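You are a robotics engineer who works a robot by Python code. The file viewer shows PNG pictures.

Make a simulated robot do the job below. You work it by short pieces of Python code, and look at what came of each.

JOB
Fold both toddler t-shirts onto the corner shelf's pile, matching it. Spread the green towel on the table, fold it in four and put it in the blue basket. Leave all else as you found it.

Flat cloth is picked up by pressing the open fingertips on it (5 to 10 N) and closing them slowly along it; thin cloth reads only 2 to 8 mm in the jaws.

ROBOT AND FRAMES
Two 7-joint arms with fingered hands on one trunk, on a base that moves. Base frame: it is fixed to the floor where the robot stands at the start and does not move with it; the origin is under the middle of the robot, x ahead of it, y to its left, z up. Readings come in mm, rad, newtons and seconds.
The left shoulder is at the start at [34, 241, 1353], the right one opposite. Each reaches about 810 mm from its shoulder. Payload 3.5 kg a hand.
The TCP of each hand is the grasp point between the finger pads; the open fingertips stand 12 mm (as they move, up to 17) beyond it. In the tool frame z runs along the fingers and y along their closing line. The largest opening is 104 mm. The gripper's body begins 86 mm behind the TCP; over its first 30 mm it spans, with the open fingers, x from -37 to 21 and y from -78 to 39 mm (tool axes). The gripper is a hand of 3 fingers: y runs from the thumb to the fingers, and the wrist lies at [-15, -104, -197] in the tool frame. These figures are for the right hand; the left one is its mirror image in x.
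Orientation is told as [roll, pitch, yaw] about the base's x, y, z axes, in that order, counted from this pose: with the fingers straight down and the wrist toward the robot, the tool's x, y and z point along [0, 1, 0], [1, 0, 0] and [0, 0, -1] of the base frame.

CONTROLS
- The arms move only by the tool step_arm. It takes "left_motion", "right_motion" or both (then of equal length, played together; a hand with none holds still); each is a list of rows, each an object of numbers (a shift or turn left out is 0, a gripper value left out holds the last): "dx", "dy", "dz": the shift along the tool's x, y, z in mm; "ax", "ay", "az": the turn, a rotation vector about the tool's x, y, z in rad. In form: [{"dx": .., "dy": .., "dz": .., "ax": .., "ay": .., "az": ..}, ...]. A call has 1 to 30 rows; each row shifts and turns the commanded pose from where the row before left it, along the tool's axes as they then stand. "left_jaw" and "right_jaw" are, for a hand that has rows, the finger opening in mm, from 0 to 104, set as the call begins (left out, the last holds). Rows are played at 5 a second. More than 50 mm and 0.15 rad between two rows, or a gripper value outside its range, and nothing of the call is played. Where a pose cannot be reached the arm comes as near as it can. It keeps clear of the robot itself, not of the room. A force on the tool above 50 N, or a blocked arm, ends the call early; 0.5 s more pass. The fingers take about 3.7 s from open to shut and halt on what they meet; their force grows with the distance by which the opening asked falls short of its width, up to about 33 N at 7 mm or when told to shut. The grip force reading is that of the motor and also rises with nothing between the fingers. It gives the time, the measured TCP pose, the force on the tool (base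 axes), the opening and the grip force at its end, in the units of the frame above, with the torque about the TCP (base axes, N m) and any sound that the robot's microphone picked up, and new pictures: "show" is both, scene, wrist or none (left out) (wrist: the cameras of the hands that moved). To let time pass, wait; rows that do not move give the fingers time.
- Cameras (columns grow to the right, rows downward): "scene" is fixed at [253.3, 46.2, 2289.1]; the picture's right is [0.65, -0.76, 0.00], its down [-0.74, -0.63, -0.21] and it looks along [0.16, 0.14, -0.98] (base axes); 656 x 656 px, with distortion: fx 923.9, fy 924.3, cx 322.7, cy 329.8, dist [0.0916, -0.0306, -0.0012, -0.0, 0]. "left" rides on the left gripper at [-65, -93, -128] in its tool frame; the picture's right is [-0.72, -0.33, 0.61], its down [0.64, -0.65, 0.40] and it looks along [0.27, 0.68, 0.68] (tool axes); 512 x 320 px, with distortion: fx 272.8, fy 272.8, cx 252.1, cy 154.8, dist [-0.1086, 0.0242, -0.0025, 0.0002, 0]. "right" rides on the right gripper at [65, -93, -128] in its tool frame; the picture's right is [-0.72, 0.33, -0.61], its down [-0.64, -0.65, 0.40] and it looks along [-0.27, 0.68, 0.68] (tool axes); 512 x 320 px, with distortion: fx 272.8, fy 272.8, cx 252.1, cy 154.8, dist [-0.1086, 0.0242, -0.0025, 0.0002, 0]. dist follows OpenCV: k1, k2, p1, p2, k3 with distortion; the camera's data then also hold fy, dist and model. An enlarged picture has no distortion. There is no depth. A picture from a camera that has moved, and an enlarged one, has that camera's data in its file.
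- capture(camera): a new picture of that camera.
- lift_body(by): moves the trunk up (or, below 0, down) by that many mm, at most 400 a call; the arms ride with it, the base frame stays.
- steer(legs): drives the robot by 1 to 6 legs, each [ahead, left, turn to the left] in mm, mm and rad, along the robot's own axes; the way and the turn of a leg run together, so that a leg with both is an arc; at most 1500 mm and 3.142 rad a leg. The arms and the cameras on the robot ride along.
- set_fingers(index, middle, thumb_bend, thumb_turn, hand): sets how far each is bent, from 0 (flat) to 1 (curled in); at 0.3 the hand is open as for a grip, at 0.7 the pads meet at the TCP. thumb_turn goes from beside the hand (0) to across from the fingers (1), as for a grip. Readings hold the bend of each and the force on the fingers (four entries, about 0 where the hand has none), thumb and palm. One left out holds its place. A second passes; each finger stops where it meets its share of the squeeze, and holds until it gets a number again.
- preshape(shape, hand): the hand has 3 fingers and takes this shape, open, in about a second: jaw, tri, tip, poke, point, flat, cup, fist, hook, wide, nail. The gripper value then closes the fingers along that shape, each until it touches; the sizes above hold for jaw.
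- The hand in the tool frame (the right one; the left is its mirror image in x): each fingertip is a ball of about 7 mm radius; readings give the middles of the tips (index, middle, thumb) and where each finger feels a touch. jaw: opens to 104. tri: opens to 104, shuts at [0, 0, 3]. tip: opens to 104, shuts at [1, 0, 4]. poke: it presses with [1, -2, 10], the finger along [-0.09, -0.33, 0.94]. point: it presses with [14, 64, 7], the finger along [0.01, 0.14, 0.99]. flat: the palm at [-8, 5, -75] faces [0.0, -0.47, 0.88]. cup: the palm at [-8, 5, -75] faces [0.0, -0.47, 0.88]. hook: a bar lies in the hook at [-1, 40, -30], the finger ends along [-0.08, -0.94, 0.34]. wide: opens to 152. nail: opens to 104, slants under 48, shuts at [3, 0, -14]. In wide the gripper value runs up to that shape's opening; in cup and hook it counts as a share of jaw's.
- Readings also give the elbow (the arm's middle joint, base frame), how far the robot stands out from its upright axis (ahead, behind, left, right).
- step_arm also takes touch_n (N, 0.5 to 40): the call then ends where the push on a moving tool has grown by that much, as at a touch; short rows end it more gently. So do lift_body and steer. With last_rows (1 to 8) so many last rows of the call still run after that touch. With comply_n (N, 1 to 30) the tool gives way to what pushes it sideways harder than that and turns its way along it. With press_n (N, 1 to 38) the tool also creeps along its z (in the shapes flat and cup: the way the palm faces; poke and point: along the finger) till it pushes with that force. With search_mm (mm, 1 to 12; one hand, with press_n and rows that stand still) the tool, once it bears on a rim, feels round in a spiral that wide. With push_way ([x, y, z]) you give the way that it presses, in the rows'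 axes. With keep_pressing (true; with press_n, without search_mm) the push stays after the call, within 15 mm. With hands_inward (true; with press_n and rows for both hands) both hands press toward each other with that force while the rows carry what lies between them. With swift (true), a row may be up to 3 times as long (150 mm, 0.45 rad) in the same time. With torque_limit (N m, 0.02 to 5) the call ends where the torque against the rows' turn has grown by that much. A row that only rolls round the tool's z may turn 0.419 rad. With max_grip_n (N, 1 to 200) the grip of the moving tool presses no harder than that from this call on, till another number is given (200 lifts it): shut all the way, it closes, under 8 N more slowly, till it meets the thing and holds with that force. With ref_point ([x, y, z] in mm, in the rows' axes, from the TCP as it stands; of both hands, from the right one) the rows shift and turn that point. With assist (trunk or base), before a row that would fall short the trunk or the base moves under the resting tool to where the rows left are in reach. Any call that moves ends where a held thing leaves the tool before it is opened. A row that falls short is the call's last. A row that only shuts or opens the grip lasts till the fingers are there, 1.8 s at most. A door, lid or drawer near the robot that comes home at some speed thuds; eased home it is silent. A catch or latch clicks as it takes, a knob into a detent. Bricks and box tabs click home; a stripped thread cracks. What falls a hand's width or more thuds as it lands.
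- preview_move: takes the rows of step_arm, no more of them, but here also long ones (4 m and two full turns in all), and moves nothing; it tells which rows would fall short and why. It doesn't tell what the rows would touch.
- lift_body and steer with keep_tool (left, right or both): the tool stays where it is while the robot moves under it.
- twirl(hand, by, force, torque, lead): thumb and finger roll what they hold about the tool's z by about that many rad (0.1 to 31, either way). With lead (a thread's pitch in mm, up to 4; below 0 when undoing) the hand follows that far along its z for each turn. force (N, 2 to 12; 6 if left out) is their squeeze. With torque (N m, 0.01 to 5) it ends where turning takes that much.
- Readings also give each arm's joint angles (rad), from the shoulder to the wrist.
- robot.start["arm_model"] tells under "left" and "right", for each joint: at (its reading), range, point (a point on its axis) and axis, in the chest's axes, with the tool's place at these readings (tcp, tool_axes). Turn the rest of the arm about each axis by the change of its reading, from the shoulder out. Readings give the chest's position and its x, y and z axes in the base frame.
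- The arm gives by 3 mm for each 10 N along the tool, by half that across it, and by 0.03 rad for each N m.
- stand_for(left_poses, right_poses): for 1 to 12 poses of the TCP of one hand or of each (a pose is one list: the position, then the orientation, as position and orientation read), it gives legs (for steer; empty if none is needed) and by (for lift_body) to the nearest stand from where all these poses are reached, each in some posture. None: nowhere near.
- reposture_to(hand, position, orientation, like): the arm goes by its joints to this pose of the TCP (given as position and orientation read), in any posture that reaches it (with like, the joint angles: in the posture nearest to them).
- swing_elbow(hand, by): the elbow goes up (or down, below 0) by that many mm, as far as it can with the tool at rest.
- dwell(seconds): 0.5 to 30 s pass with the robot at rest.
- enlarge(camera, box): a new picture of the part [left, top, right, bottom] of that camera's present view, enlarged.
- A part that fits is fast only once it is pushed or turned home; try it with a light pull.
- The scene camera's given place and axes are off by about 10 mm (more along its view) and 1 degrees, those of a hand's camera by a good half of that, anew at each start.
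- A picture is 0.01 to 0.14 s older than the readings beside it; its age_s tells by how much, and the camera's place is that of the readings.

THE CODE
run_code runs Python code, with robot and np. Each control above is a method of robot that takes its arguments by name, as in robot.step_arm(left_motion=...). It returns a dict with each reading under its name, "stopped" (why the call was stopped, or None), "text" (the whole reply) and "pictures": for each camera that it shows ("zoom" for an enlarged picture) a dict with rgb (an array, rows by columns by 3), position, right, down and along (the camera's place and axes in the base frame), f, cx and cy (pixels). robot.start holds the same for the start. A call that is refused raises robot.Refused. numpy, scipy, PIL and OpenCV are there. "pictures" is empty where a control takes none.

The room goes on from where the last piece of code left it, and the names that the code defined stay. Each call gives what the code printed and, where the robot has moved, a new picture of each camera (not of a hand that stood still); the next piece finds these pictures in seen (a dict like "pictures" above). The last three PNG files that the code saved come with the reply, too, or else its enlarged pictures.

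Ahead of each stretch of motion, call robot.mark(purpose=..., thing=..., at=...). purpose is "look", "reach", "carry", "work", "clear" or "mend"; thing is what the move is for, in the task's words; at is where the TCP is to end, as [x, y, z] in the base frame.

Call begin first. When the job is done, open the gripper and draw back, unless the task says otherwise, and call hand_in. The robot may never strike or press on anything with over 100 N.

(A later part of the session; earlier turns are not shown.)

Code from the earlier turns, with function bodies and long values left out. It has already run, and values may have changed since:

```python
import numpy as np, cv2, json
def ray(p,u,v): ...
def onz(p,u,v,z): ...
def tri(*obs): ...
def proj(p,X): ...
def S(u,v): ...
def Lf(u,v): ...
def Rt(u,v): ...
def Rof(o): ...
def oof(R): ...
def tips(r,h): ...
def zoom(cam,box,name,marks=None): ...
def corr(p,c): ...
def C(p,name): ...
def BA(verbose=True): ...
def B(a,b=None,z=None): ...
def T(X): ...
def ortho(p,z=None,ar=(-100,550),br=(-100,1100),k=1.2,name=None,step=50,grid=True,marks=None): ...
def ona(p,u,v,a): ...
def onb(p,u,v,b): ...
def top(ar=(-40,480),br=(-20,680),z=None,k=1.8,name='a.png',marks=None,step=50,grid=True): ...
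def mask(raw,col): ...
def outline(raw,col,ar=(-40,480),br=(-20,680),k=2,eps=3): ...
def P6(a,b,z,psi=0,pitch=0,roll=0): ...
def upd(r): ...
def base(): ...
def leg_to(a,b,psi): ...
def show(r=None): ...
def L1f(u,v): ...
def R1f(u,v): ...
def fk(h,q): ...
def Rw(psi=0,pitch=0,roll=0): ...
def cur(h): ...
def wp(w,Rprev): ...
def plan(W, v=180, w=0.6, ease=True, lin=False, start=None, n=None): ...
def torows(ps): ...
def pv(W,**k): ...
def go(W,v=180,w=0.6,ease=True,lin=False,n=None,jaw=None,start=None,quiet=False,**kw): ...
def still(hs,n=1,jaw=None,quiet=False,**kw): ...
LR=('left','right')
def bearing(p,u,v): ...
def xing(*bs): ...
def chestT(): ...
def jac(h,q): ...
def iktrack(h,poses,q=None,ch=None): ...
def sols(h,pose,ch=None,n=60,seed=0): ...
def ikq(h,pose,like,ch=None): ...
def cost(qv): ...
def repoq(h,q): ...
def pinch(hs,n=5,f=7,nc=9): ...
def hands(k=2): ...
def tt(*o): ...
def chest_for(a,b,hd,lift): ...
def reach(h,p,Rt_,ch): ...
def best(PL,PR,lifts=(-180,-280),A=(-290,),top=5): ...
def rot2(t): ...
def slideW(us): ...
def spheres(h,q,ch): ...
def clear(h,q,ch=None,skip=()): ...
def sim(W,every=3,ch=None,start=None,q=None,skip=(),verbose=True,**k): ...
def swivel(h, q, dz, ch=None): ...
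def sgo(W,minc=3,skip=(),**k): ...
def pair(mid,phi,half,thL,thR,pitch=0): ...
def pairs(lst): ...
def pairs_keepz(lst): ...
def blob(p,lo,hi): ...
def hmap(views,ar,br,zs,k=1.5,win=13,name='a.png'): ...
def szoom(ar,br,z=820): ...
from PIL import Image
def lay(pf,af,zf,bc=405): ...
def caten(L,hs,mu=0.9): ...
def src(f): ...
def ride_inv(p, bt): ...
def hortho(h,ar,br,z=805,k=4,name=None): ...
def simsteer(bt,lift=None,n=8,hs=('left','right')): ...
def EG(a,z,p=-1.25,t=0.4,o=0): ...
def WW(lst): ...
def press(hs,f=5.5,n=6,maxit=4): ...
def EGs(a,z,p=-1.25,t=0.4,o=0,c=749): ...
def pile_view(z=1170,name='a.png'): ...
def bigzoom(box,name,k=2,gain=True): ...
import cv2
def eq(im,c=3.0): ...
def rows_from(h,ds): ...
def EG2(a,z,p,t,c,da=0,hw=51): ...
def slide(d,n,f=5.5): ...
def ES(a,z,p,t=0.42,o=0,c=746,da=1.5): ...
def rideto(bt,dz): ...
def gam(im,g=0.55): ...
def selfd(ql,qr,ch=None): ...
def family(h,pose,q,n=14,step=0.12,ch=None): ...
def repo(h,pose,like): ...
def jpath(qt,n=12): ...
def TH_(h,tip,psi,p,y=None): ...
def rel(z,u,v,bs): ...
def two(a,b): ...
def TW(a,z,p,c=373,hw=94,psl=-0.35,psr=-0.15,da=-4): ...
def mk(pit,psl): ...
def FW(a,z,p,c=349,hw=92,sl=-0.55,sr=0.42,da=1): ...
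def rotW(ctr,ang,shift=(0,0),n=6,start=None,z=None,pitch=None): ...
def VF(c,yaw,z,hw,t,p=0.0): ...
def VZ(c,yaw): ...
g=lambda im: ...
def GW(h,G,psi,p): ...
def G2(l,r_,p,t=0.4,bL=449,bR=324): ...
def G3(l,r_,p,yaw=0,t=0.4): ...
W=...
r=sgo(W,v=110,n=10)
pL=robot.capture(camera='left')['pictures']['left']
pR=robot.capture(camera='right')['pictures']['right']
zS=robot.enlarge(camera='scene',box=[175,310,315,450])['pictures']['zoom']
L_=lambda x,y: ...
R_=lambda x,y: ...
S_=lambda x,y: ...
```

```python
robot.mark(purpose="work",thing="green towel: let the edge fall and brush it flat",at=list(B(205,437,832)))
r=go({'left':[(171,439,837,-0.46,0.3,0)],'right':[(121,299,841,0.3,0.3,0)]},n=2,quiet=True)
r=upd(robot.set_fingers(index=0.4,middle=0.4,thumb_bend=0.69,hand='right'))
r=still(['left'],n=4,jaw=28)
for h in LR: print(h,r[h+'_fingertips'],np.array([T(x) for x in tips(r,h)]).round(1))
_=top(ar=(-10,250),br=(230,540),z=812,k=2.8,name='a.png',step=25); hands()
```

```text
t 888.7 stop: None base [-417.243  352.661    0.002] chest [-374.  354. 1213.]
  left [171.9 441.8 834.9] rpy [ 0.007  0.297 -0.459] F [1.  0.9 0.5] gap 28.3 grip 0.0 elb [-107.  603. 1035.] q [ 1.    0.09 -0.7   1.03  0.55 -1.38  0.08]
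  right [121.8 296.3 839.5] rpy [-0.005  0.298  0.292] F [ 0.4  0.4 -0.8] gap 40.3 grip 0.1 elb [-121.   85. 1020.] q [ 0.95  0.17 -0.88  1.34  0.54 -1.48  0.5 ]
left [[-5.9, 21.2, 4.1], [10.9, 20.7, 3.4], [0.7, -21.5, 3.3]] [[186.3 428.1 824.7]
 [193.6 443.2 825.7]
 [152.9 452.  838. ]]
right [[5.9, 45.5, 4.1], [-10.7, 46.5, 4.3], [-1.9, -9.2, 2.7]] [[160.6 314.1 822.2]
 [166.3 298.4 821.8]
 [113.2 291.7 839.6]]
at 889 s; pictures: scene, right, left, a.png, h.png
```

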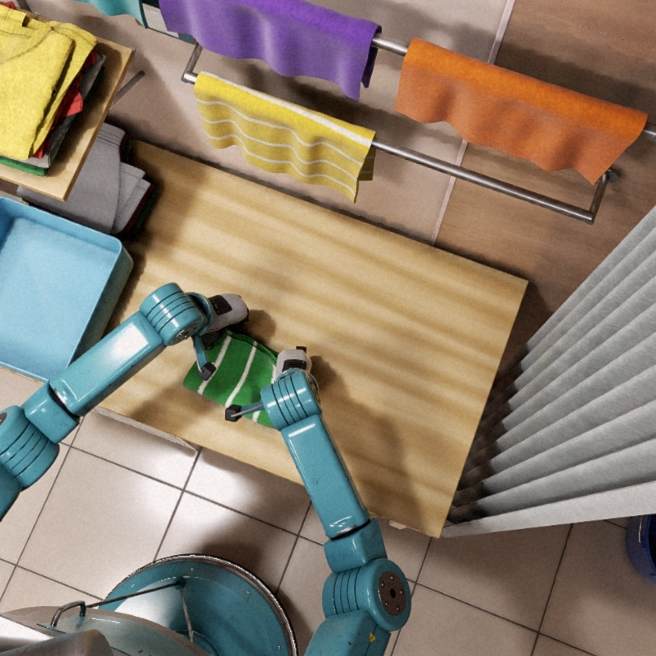

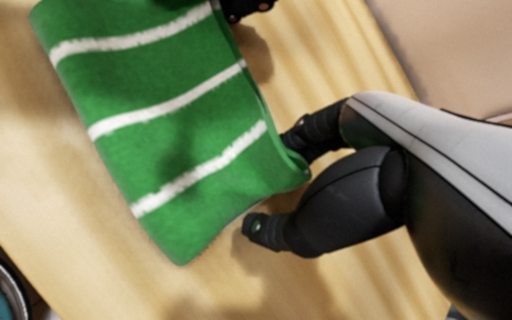

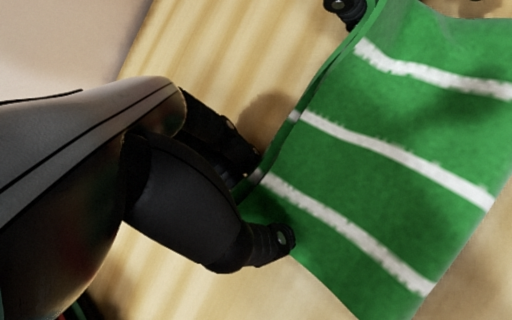

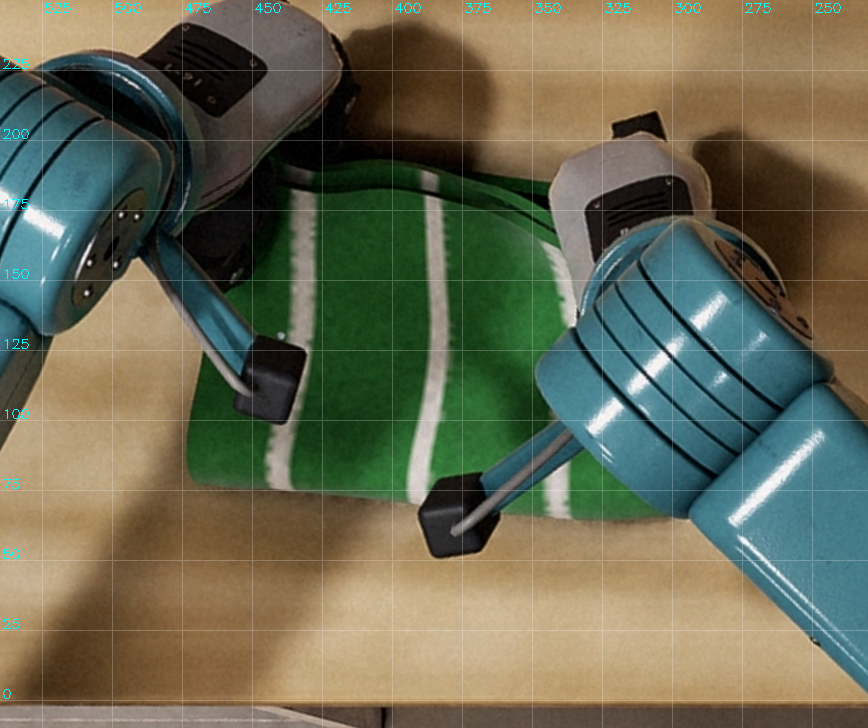

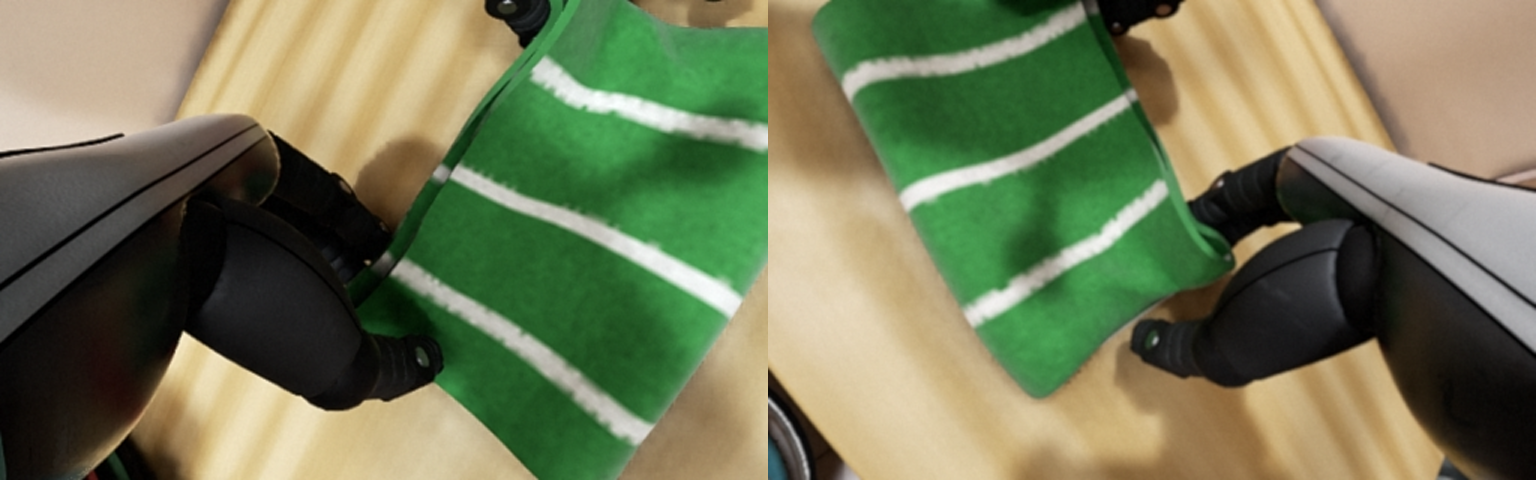

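```python
robot.mark(purpose="clear",thing="green towel, folded in four",at=list(B(200,445,880)))
W={'left':[(200,438,836,-0.46,0.24,0),(208,440,848,-0.45,0.16,0),(196,448,885,-0.42,0.03,0)],
   'right':[(160,300,839,0.3,0.24,0),(172,300,850,0.31,0.16,0),(165,296,885,0.36,0.03,0)]}
r=sgo(W,v=100,n=8)
_=top(ar=(-10,250),br=(230,540),z=815,k=2.8,name='a.png',step=25); hands()
```

```text
left min clearance (80, 'fore', 'basket') row 8 of 8 max err 0 end q [ 0.92  0.2  -0.64  1.33  0.51 -1.29  0.16] elb [-123.  638. 1019.]
right min clearance (103, 'hand', 'table') row 0 of 8 max err 0 end q [ 0.95  0.24 -0.85  1.47  0.49 -1.32  0.45] elb [-122.   62. 1022.]
t 890.8 stop: None base [-417.243  352.661    0.002] chest [-374.  354. 1213.]
  left [195.3 448.4 885. ] rpy [-0.002  0.03  -0.422] F [-0.2  1.1 -0.6] gap 28.3 grip 0.1 elb [-124.  638. 1018.] q [ 0.92  0.2  -0.63  1.34  0.51 -1.29  0.16]
  right [165.2 296.1 884.7] rpy [0.002 0.033 0.358] F [ 0.4 -0.4 -1.9] gap 40.2 grip 0.1 elb [-120.   60. 1025.] q [ 0.96  0.25 -0.86  1.47  0.5  -1.31  0.47]
at 891 s; pictures: scene, right, left, a.png, h.png
```

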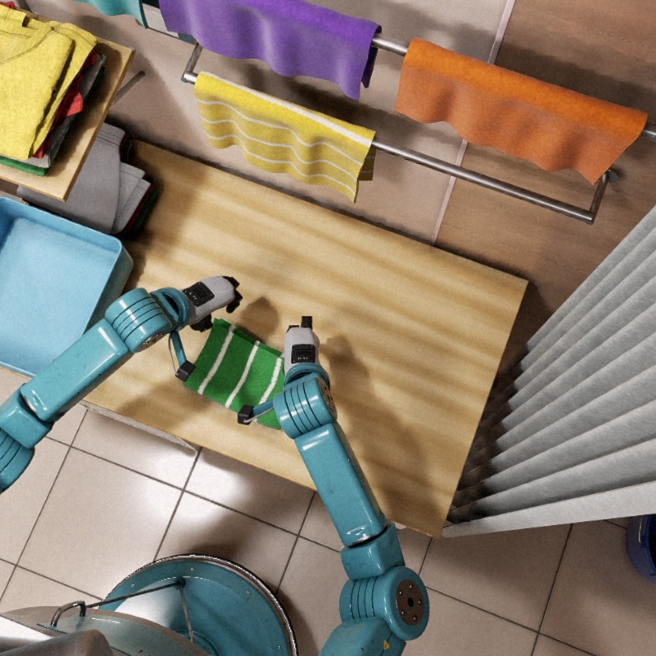

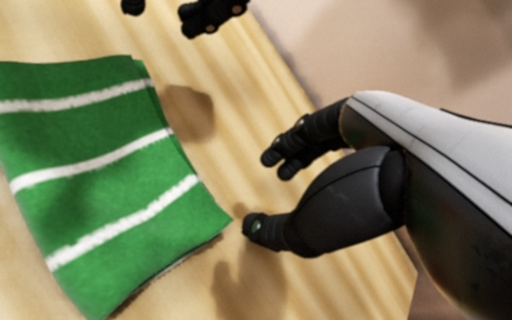

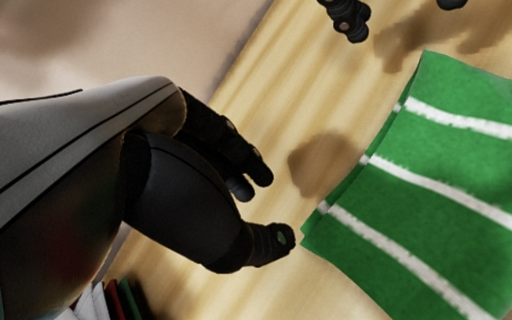

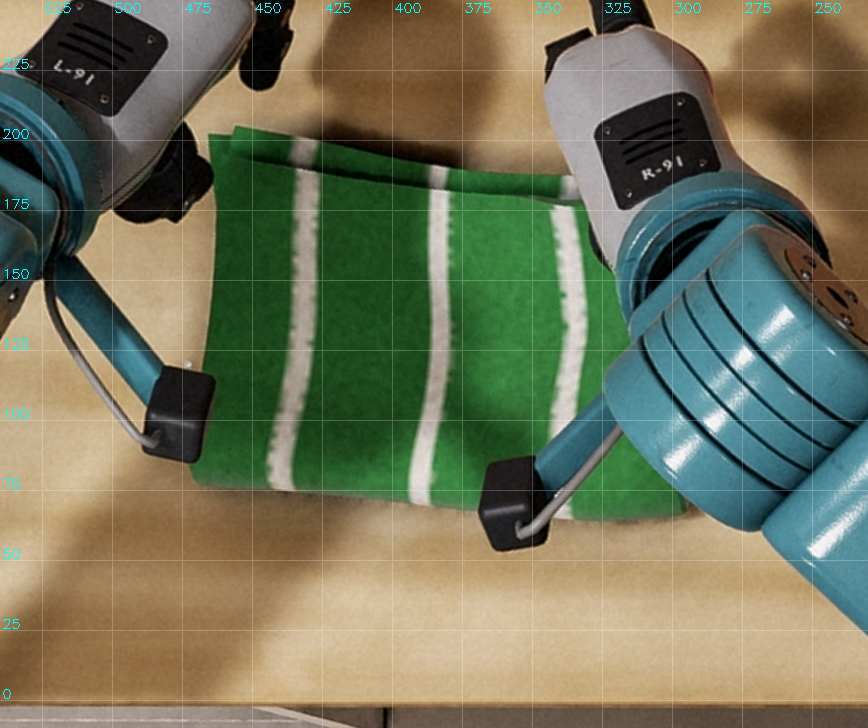

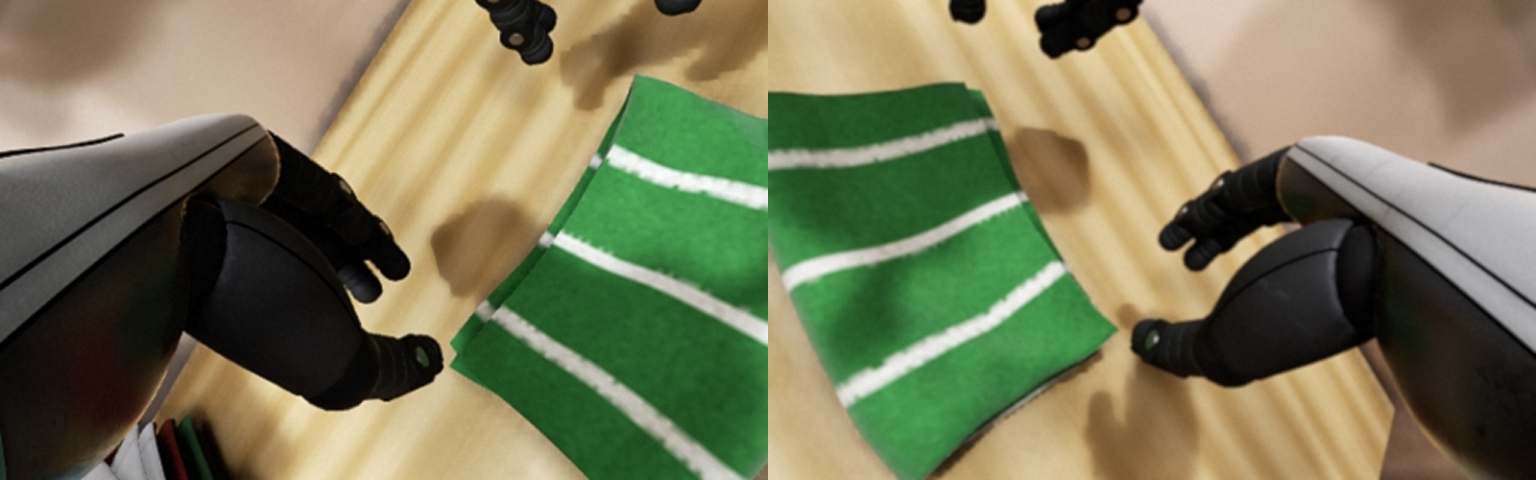

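```python
_=top(ar=(-30,290),br=(590,900),z=897,k=2.6,name='a.png',step=25)
raw=top(ar=(-30,290),br=(590,900),z=805,k=2.6,name='b.png',step=25)
Image.fromarray(eq(np.array(Image.open('b.png')),4)).save('b.png')
```

```text
at 891 s; pictures: a.png, b.png
```

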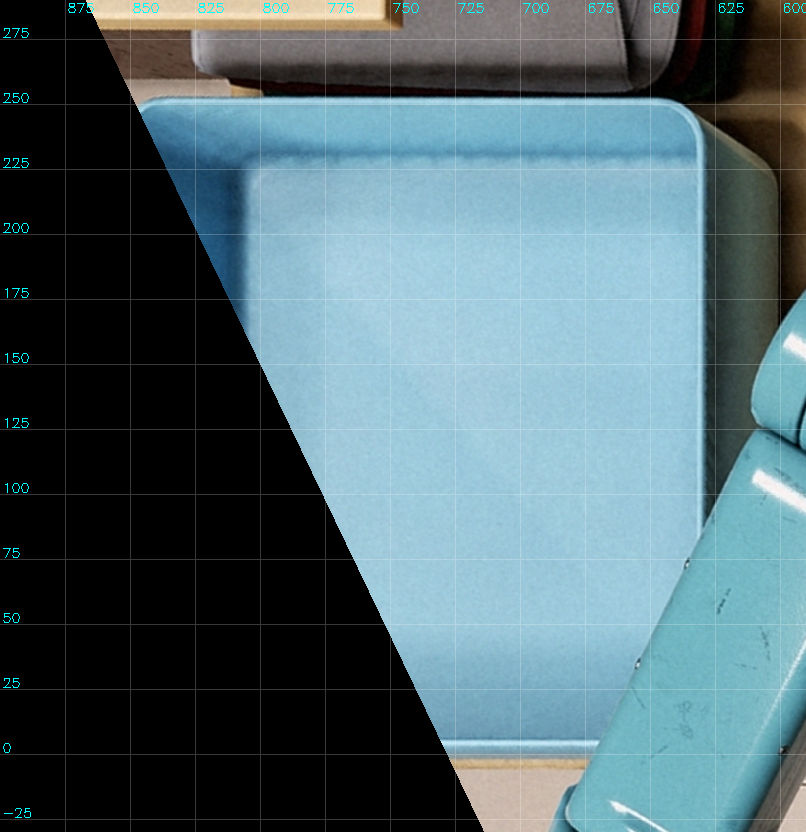

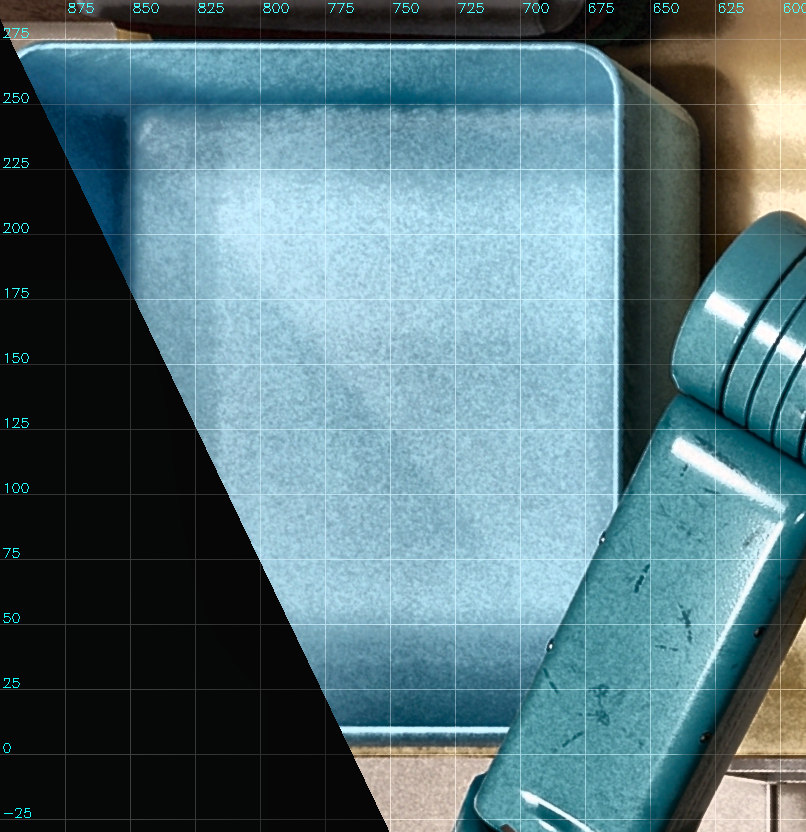

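```python
robot.mark(purpose="reach",thing="green towel, folded: slide its fold over the table's edge to pick it up",at=list(B(44,432,820)))
W=WW([VF((150,377),-0.07,862,55,0.41,-0.01),VF((143,377),-0.08,830,53,0.41,-0.01)])
r=sgo(W,n=6,jaw=50,quiet=True)
r=press(LR,f=4.5,n=5)
for h in LR: print(h,np.array([T(x) for x in tips(r,h)]).round(1))
_=top(ar=(-10,250),br=(230,540),z=815,k=2.8,name='a.png',step=25); hands()
```

```text
left min clearance (64, 'fore', 'basket') row 6 of 6 max err 0 end q [ 0.73  0.24 -0.68  1.5   0.45 -1.18  0.17] elb [-167.  649.  978.]
right min clearance (96, 'hand', 'table') row 6 of 6 max err 0 end q [ 0.83  0.22 -0.93  1.49  0.33 -1.21  0.59] elb [-146.   71.  994.]
pressed [(825.8, 3.4), (823.4, 4.6)]
left [[173.5 409.5 822.5]
 [181.1 423.1 821.5]
 [118.5 443.4 823.1]]
right [[168.7 340.8 819.7]
 [173.5 324.1 820.5]
 [108.3 314.6 819.4]]
at 895 s; pictures: scene, right, left, a.png, h.png
```

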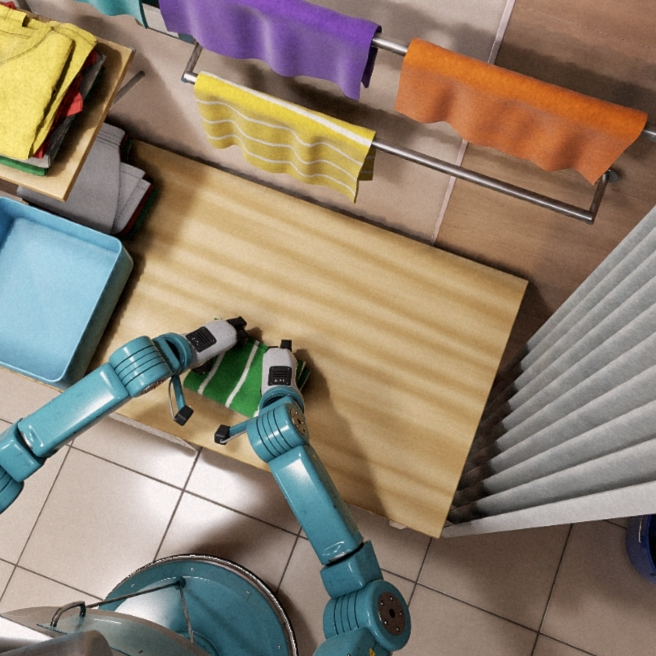

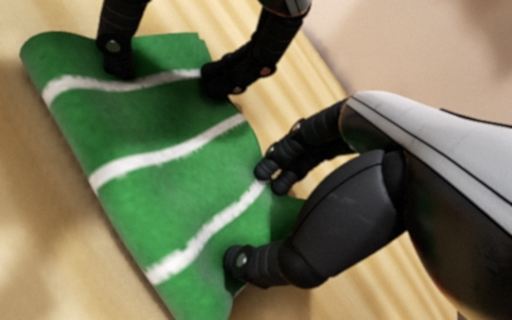

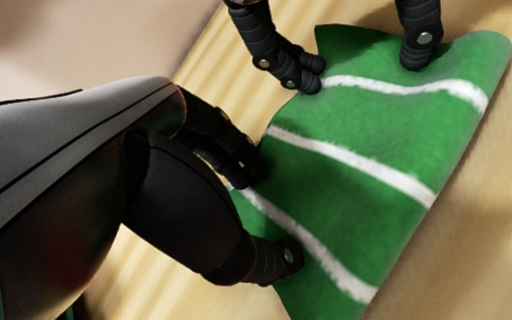

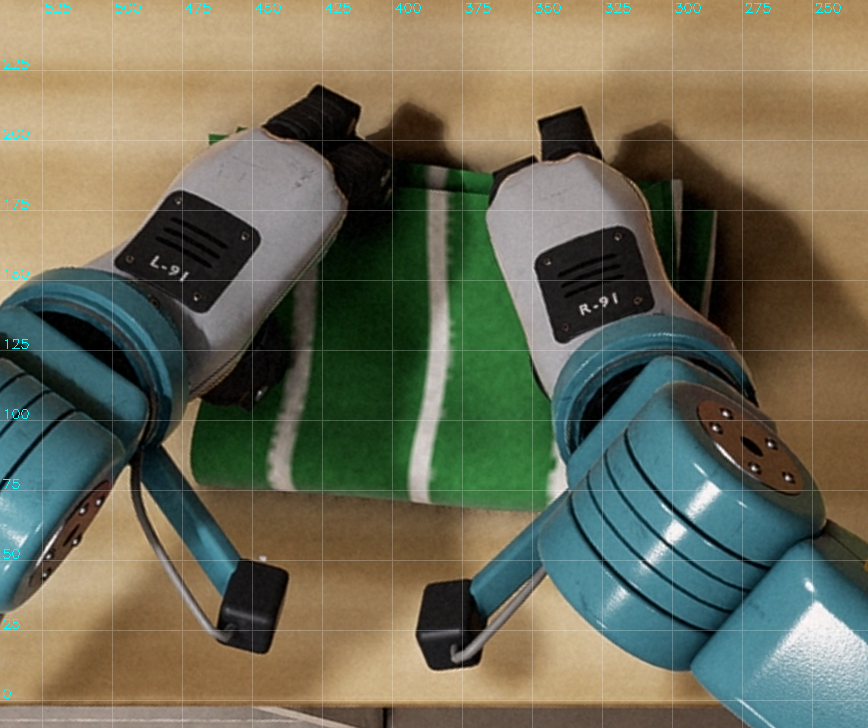

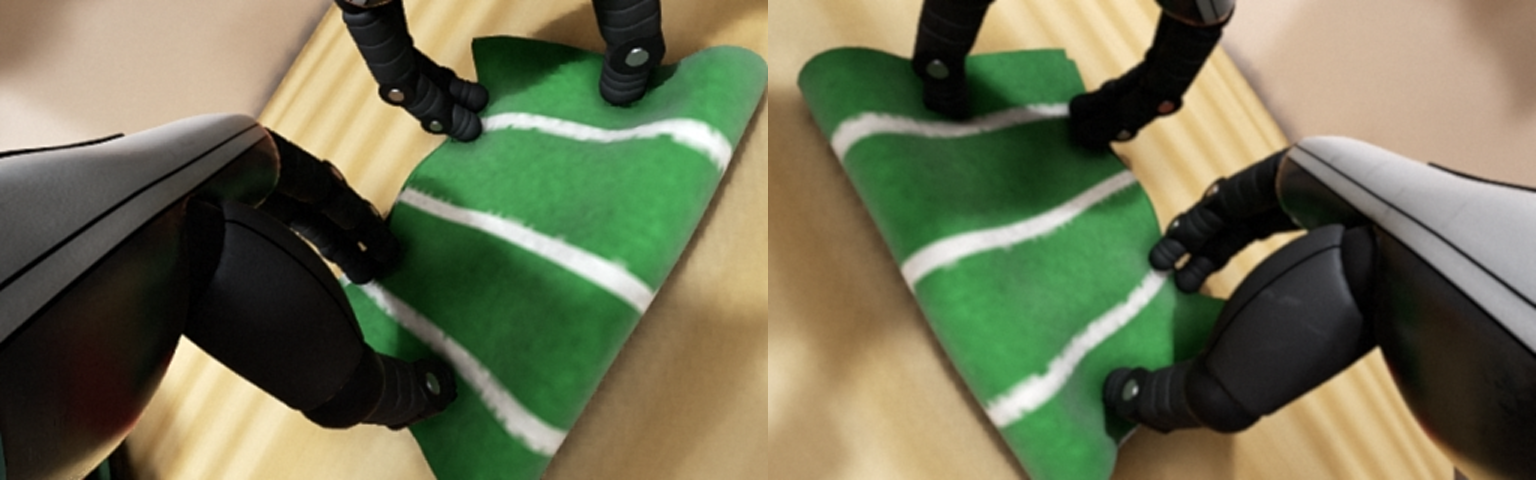

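```python
zl,zr=cur('left')[0][2],cur('right')[0][2]
a,b=VF((42,377),0.0,0,53,0.41,-0.01)
r=sgo({'left':[(a[0],a[1],zl,*a[3:])],'right':[(b[0],b[1],zr,*b[3:])]},n=10,press_n=4.5)
for h in LR: print(h,np.array([T(x) for x in tips(r,h)]).round(1))
_=top(ar=(-70,190),br=(230,540),z=812,k=2.8,name='a.png',step=25); hands()
```

```text
left min clearance (64, 'fore', 'basket') row 0 of 10 max err 0 end q [ 0.45  0.33 -0.7   1.95  0.24 -1.35  0.4 ] elb [-239.  676.  942.]
right min clearance (89, 'hand', 'table') row 0 of 10 max err 0 end q [ 0.64  0.34 -0.98  1.87  0.24 -1.32  0.66] elb [-195.   35.  965.]
t 897.6 stop: None base [-417.21   352.756    0.002] chest [-374.  354. 1213.]
  left [ 43.2 430.1 824.7] rpy [ 0.003 -0.009 -0.419] F [2.3 0.2 4.8] gap 51.0 grip 0.0 elb [-238.  675.  942.] q [ 0.45  0.33 -0.7   1.94  0.24 -1.34  0.39]
  right [ 42.9 323.9 822.9] rpy [-0.002 -0.01   0.412] F [3.8 1.2 4.2] gap 50.9 grip 0.0 elb [-196.   36.  964.] q [ 0.64  0.34 -0.97  1.87  0.24 -1.32  0.65]
left [[ 70.  412.1 821.3]
 [ 77.3 427.2 821.4]
 [ 13.2 443.9 822.3]]
right [[ 70.7 341.9 819. ]
 [ 76.9 325.7 819.8]
 [ 12.7 310.7 819.1]]
at 898 s; pictures: scene, right, left, a.png, h.png
```

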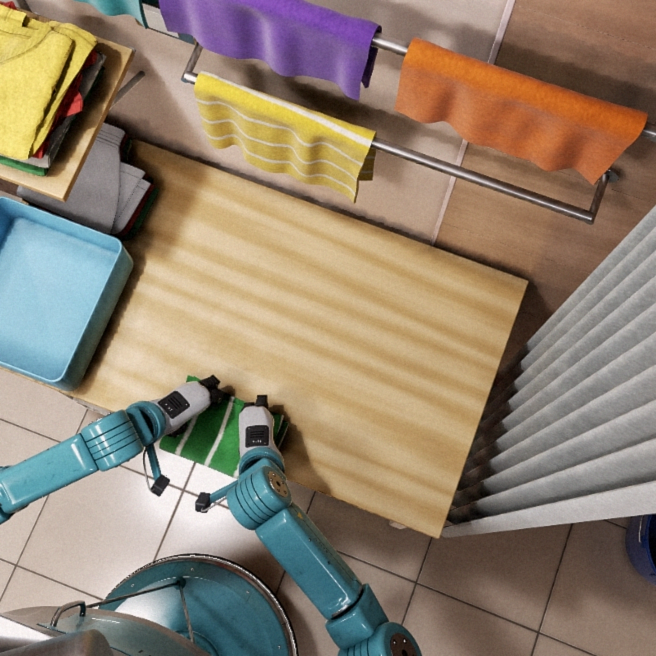

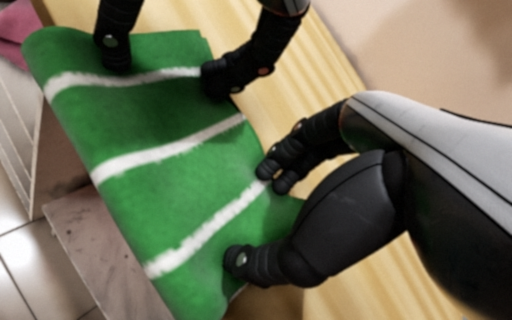

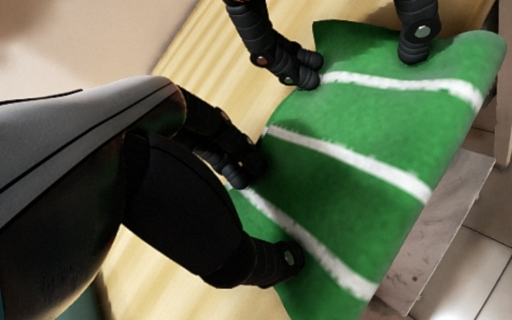

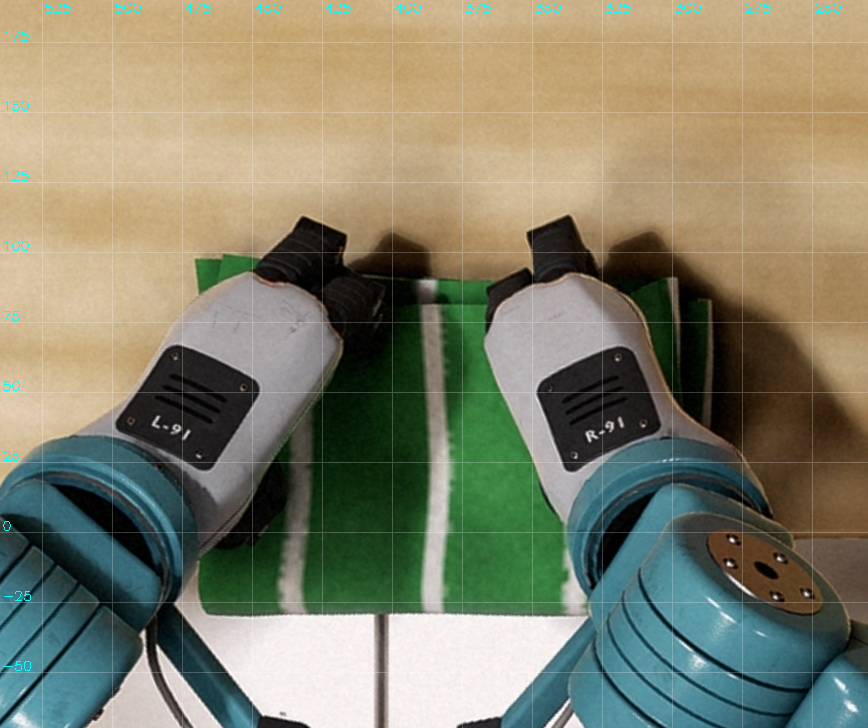

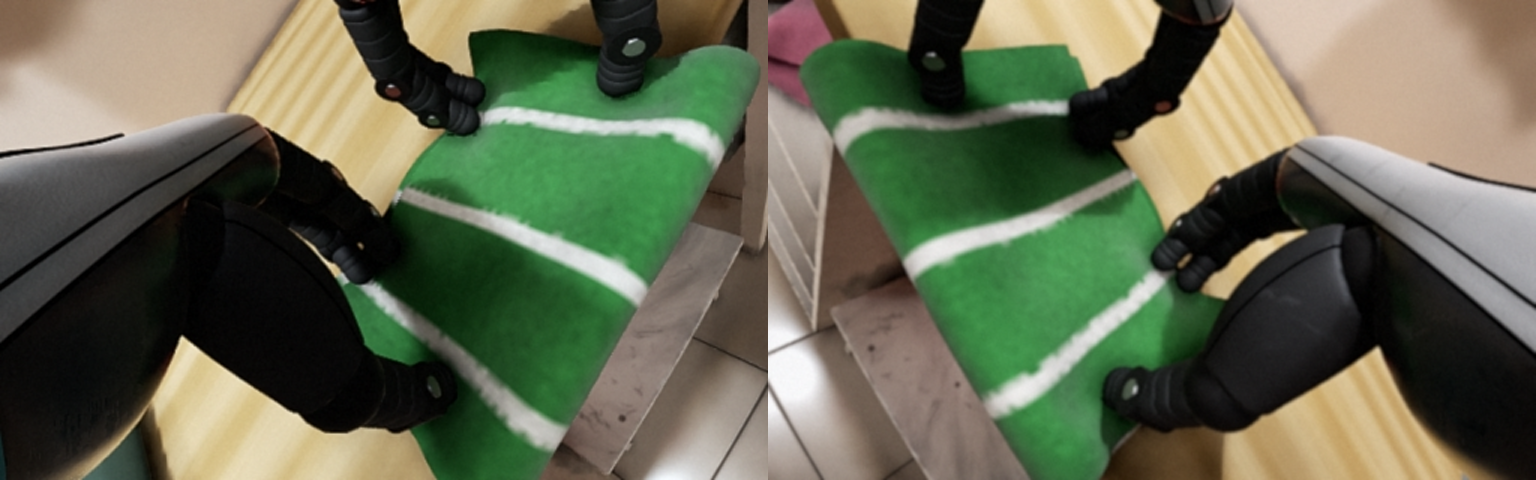

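```python
bl,br_=432,328
robot.mark(purpose="reach",thing="green towel, folded: its overhanging fold",at=list(B(-10,432,815)))
pl_,pr_=cur('left')[0],cur('right')[0]
W=WW([((pl_[0],pl_[1],846,-0.41,-0.02,0),(pr_[0],pr_[1],846,0.41,-0.02,0)),EG(-5,872,-0.35,.43,3),EG(-55,862,-0.8,.44,10),EG(-66,818,-1.15,.42,14)])
res=sim(W,every=3,n=14)
print([selfd(a[0],b[0])[0] for a,b in zip(res['left'][0],res['right'][0])])
pv(W,n=14)
r=sgo(W,n=14)
for h in LR: print(h,np.array([T(x) for x in tips(r,h)]).round(1))
_=top(ar=(-70,190),br=(230,540),z=812,k=2.8,name='a.png',step=25); hands()
```

```text
left min clearance (91, 'hand', 'table') row 0 of 14 max err 0 end q [-0.49 -0.1  -0.05  1.73 -0.68  0.77  0.51] elb [-502.  563.  948.]
   0 [ 43. 430. 825.] elb [-239.  675.  942.] q [ 0.45  0.33 -0.7   1.94  0.24 -1.34  0.39] err 0 0.0 (91, 'hand', 'table')
   3 [ 26. 432. 864.] elb [-267.  696.  938.] q [ 0.35  0.4  -0.68  2.16  0.16 -1.29  0.44] err 0 0.0 (126, 'thumb', 'unit')
   6 [-19. 437. 871.] elb [-358.  729.  939.] q [ 0.02  0.52 -0.66  2.33 -0.15 -0.91  0.54] err 0 0.0 (135, 'thumb', 'unit')
   9 [-51. 441. 865.] elb [-458.  712.  951.] q [-0.35  0.44 -0.5   2.26 -0.58 -0.34  0.71] err 0 0.0 (140, 'thumb', 'unit')
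   12 [-64. 445. 841.] elb [-518.  595.  956.] q [-0.54  0.02 -0.16  1.97 -0.77  0.44  0.65] err 0 0.0 (129, 'thumb', 'unit')
   14 [-66. 446. 818.] elb [-502.  563.  948.] q [-0.49 -0.1  -0.05  1.73 -0.68  0.77  0.51] err 0 0.0 (121, 'thumb', 'unit')
right min clearance (89, 'hand', 'table') row 0 of 14 max err 0 end q [-0.02  0.5  -1.08  1.69 -2.14 -0.9   2.31] elb [-378.   -9.  935.]
   0 [ 43. 324. 823.] elb [-196.   36.  964.] q [ 0.64  0.34 -0.97  1.87  0.24 -1.33  0.65] err 0 0.0 (89, 'hand', 'table')
   3 [ 26. 324. 864.] elb [-215.   16.  960.] q [ 0.57  0.41 -0.97  2.09  0.11 -1.32  0.71] err 0 0.0 (128, 'hand', 'table')
   6 [-19. 324. 871.] elb [-285.  -16.  945.] q [ 0.32  0.53 -1.04  2.27 -0.33 -1.08  0.86] err 0 0.0 (136, 'hand', 'table')
   9 [-51. 319. 865.] elb [-366.  -31.  944.] q [ 0.02  0.58 -0.99  2.21 -0.95 -0.72  1.2 ] err 0 0.0 (141, 'hand', 'table')
   12 [-64. 315. 841.] elb [-398.  -19.  942.] q [-0.1   0.53 -0.97  1.93 -1.89 -0.67  2.02] err 0 0.0 (132, 'hand', 'table')
   14 [-66. 314. 818.] elb [-378.   -9.  935.] q [-0.02  0.5  -1.08  1.69 -2.14 -0.9   2.31] err 0 0.0 (124, 'hand', 'table')
[19, 19, 27, 39, 50, 58, 66, 74, 83, 92, 99, 101, 101, 100, 98]
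14 rows: every row is in reach
left fingertips at the last pose, as now bent (base frame): [[181.0, 328.0, 844.0], [183.0, 345.0, 844.0], [153.0, 337.0, 784.0]]
right fingertips at the last pose, as now bent (base frame): [[217.0, 226.0, 843.0], [230.0, 213.0, 843.0], [201.0, 202.0, 784.0]]
left min clearance (91, 'hand', 'table') row 0 of 14 max err 0 end q [-0.49 -0.1  -0.05  1.73 -0.68  0.77  0.51] elb [-502.  563.  948.]
right min clearance (89, 'hand', 'table') row 0 of 14 max err 0 end q [-0.02  0.5  -1.08  1.69 -2.14 -0.9   2.31] elb [-378.   -9.  935.]
t 901.3 stop: None base [-417.243  352.661    0.002] chest [-374.  354. 1213.]
  left [-67.1 446.7 816. ] rpy [ 0.004 -1.147 -0.417] F [-7.3 -4.  -0.5] gap 49.8 grip 0.1 elb [-503.  577.  947.] q [-0.48 -0.05 -0.1   1.73 -0.58  0.73  0.43]
  right [-67.6 313.6 814.8] rpy [ 0.    -1.147  0.423] F [ 0.3 -0.  -0.1] gap 50.9 grip 0.0 elb [-372.  -12.  936.] q [ 0.01  0.51 -1.12  1.68 -2.11 -0.93  2.3 ]
left [[-54.2 434.4 843.5]
 [-47.4 450.2 844. ]
 [-76.4 450.4 784.3]]
right [[-54.1 325.6 842.8]
 [-48.  309.4 842.4]
 [-77.1 309.5 783.3]]
at 901 s; pictures: scene, right, left, a.png, h.png
```

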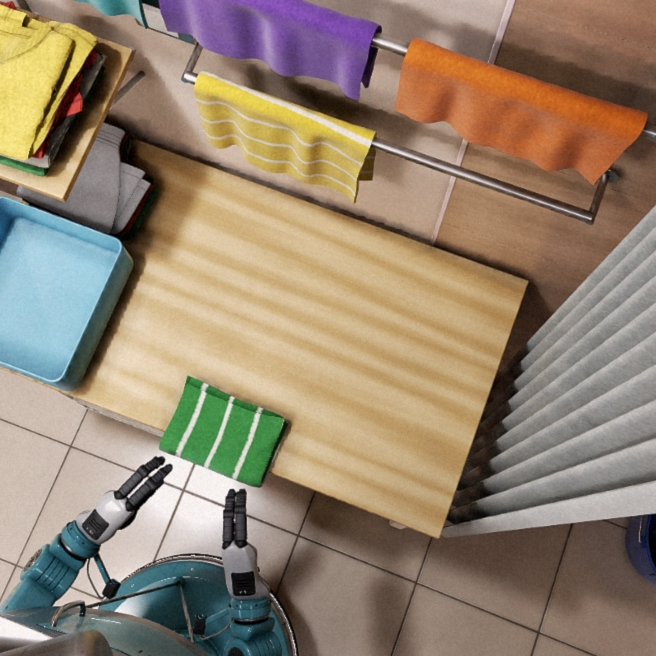

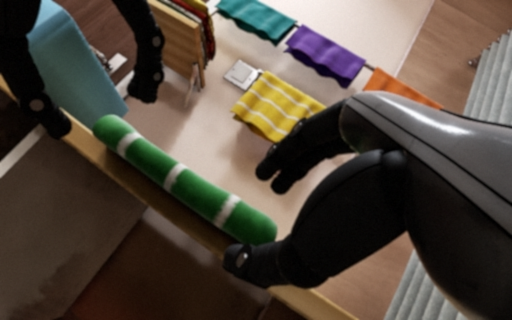

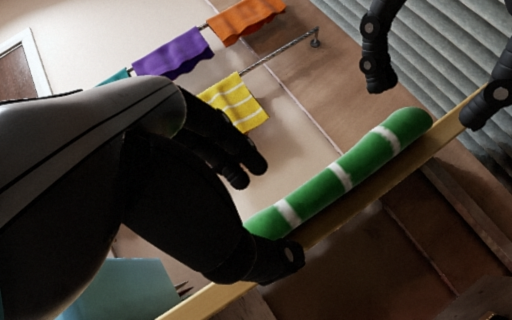

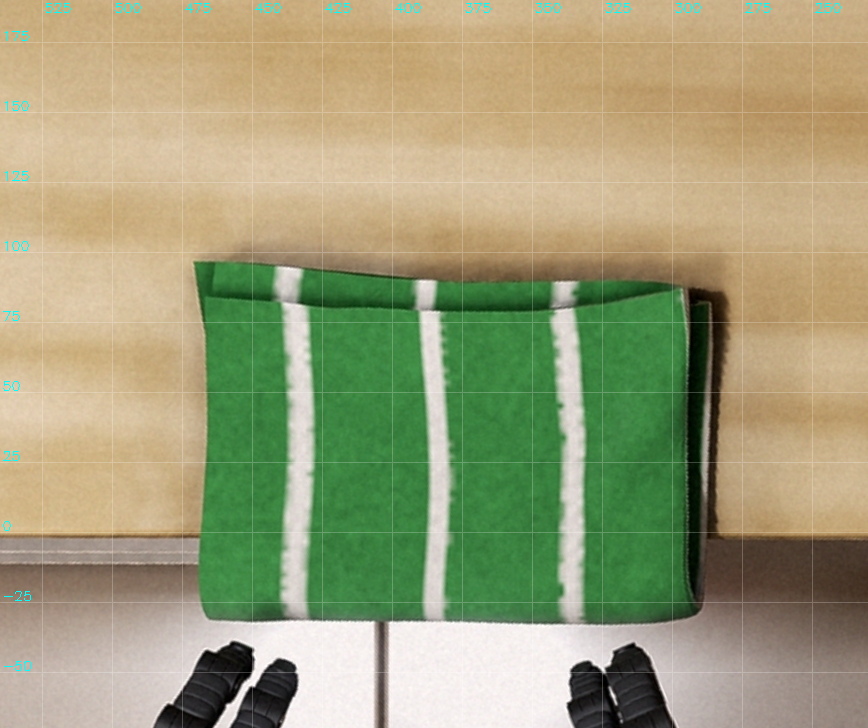

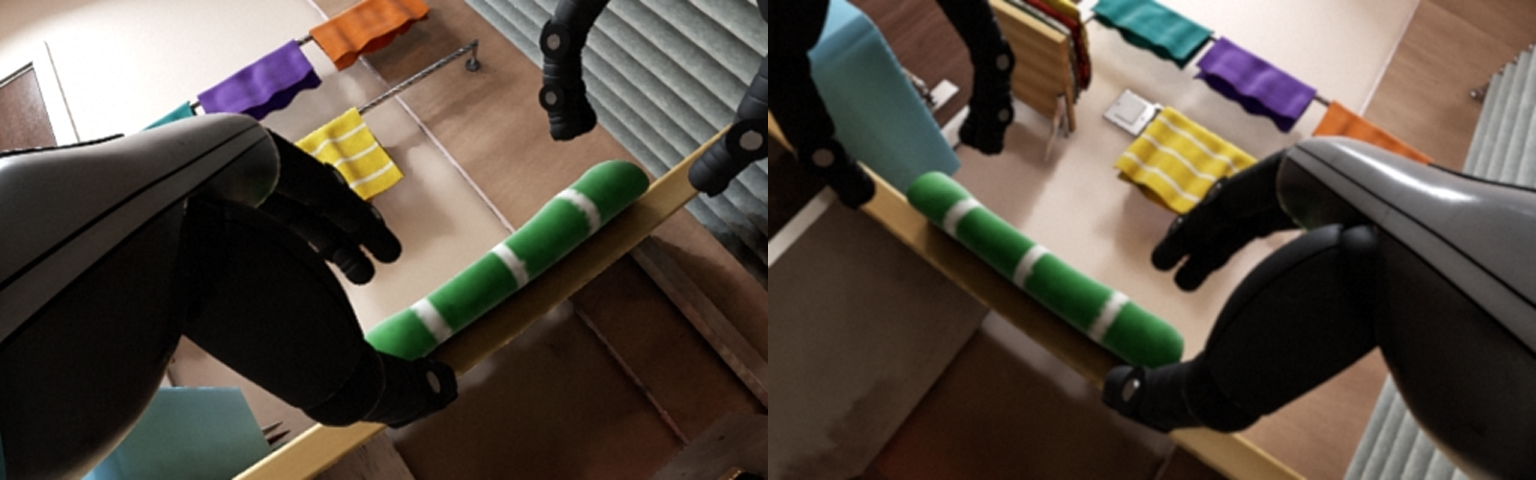

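```python
r=sgo(WW([EG(-40,812,-1.22,o=8),EG(-6,811)]),jaw=62,n=6,quiet=True)
if not r['stopped']:
    r=go(WW([EG(-11,815)]),n=13,jaw=0,ease=False)
    for i in range(3):
        if all(r[h+'_grip_force']>25 for h in LR): break
        r=upd(robot.dwell(seconds=0.6))
    show()
for h in LR: print(h,r[h+'_fingertips'],np.array([T(x) for x in tips(r,h)]).round(1))
_=top(ar=(-70,190),br=(230,540),z=812,k=2.8,name='a.png',step=25); hands()
```

```text
left min clearance (65, 'hand', 'table') row 6 of 6 max err 0 end q [-0.26 -0.11 -0.08  1.48 -0.54  0.84  0.37] elb [-439.  558.  922.]
right min clearance (65, 'hand', 'table') row 6 of 6 max err 0 end q [ 0.17  0.38 -1.13  1.43 -2.17 -1.    2.44] elb [-327.   26.  922.]
t 908.9 stop: None base [-417.21   352.756    0.002] chest [-374.  354. 1213.]
  left [-11.3 432.3 816. ] rpy [ 0.01  -1.255 -0.415] F [-6.9 -5.5 -0.1] gap 0.0 grip 14.6 elb [-442.  587.  921.] q [-0.27 -0.01 -0.2   1.52 -0.35  0.78  0.24]
  right [-10.7 328.  814.6] rpy [-0.009 -1.251  0.407] F [1.  1.1 3.6] gap 0.0 grip 33.5 elb [-330.   23.  922.] q [ 0.16  0.39 -1.13  1.46 -2.16 -1.    2.42]
t 910.7 stop: None base [-417.243  352.661    0.002] chest [-374.  354. 1213.]
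  left [-11.3 432.2 816.1] rpy [ 0.011 -1.255 -0.413] F [-7.1 -5.5  0.2] gap 0.0 grip 14.5 elb [-443.  586.  921.] q [-0.27 -0.01 -0.2   1.52 -0.35  0.78  0.24]
  right [-10.8 327.8 814.5] rpy [-0.009 -1.251  0.409] F [0.7 1.2 3.8] gap 0.0 grip 32.9 elb [-330.   22.  922.] q [ 0.16  0.39 -1.13  1.46 -2.16 -1.    2.42]
left [[-9.0, 4.6, 4.2], [9.8, 6.9, 5.2], [-2.3, -16.1, 4.5]] [[ -9.9 421.8 819.1]
 [ -1.  438.5 821.1]
 [-12.9 430.5 799.4]]
right [[5.7, 6.6, 5.5], [-9.5, 5.6, 5.5], [0.5, -13.7, 3.3]] [[ -6.3 336.  819. ]
 [ -0.7 321.8 818.1]
 [-12.1 327.8 800.5]]
at 911 s; pictures: scene, right, left, a.png, h.png
```

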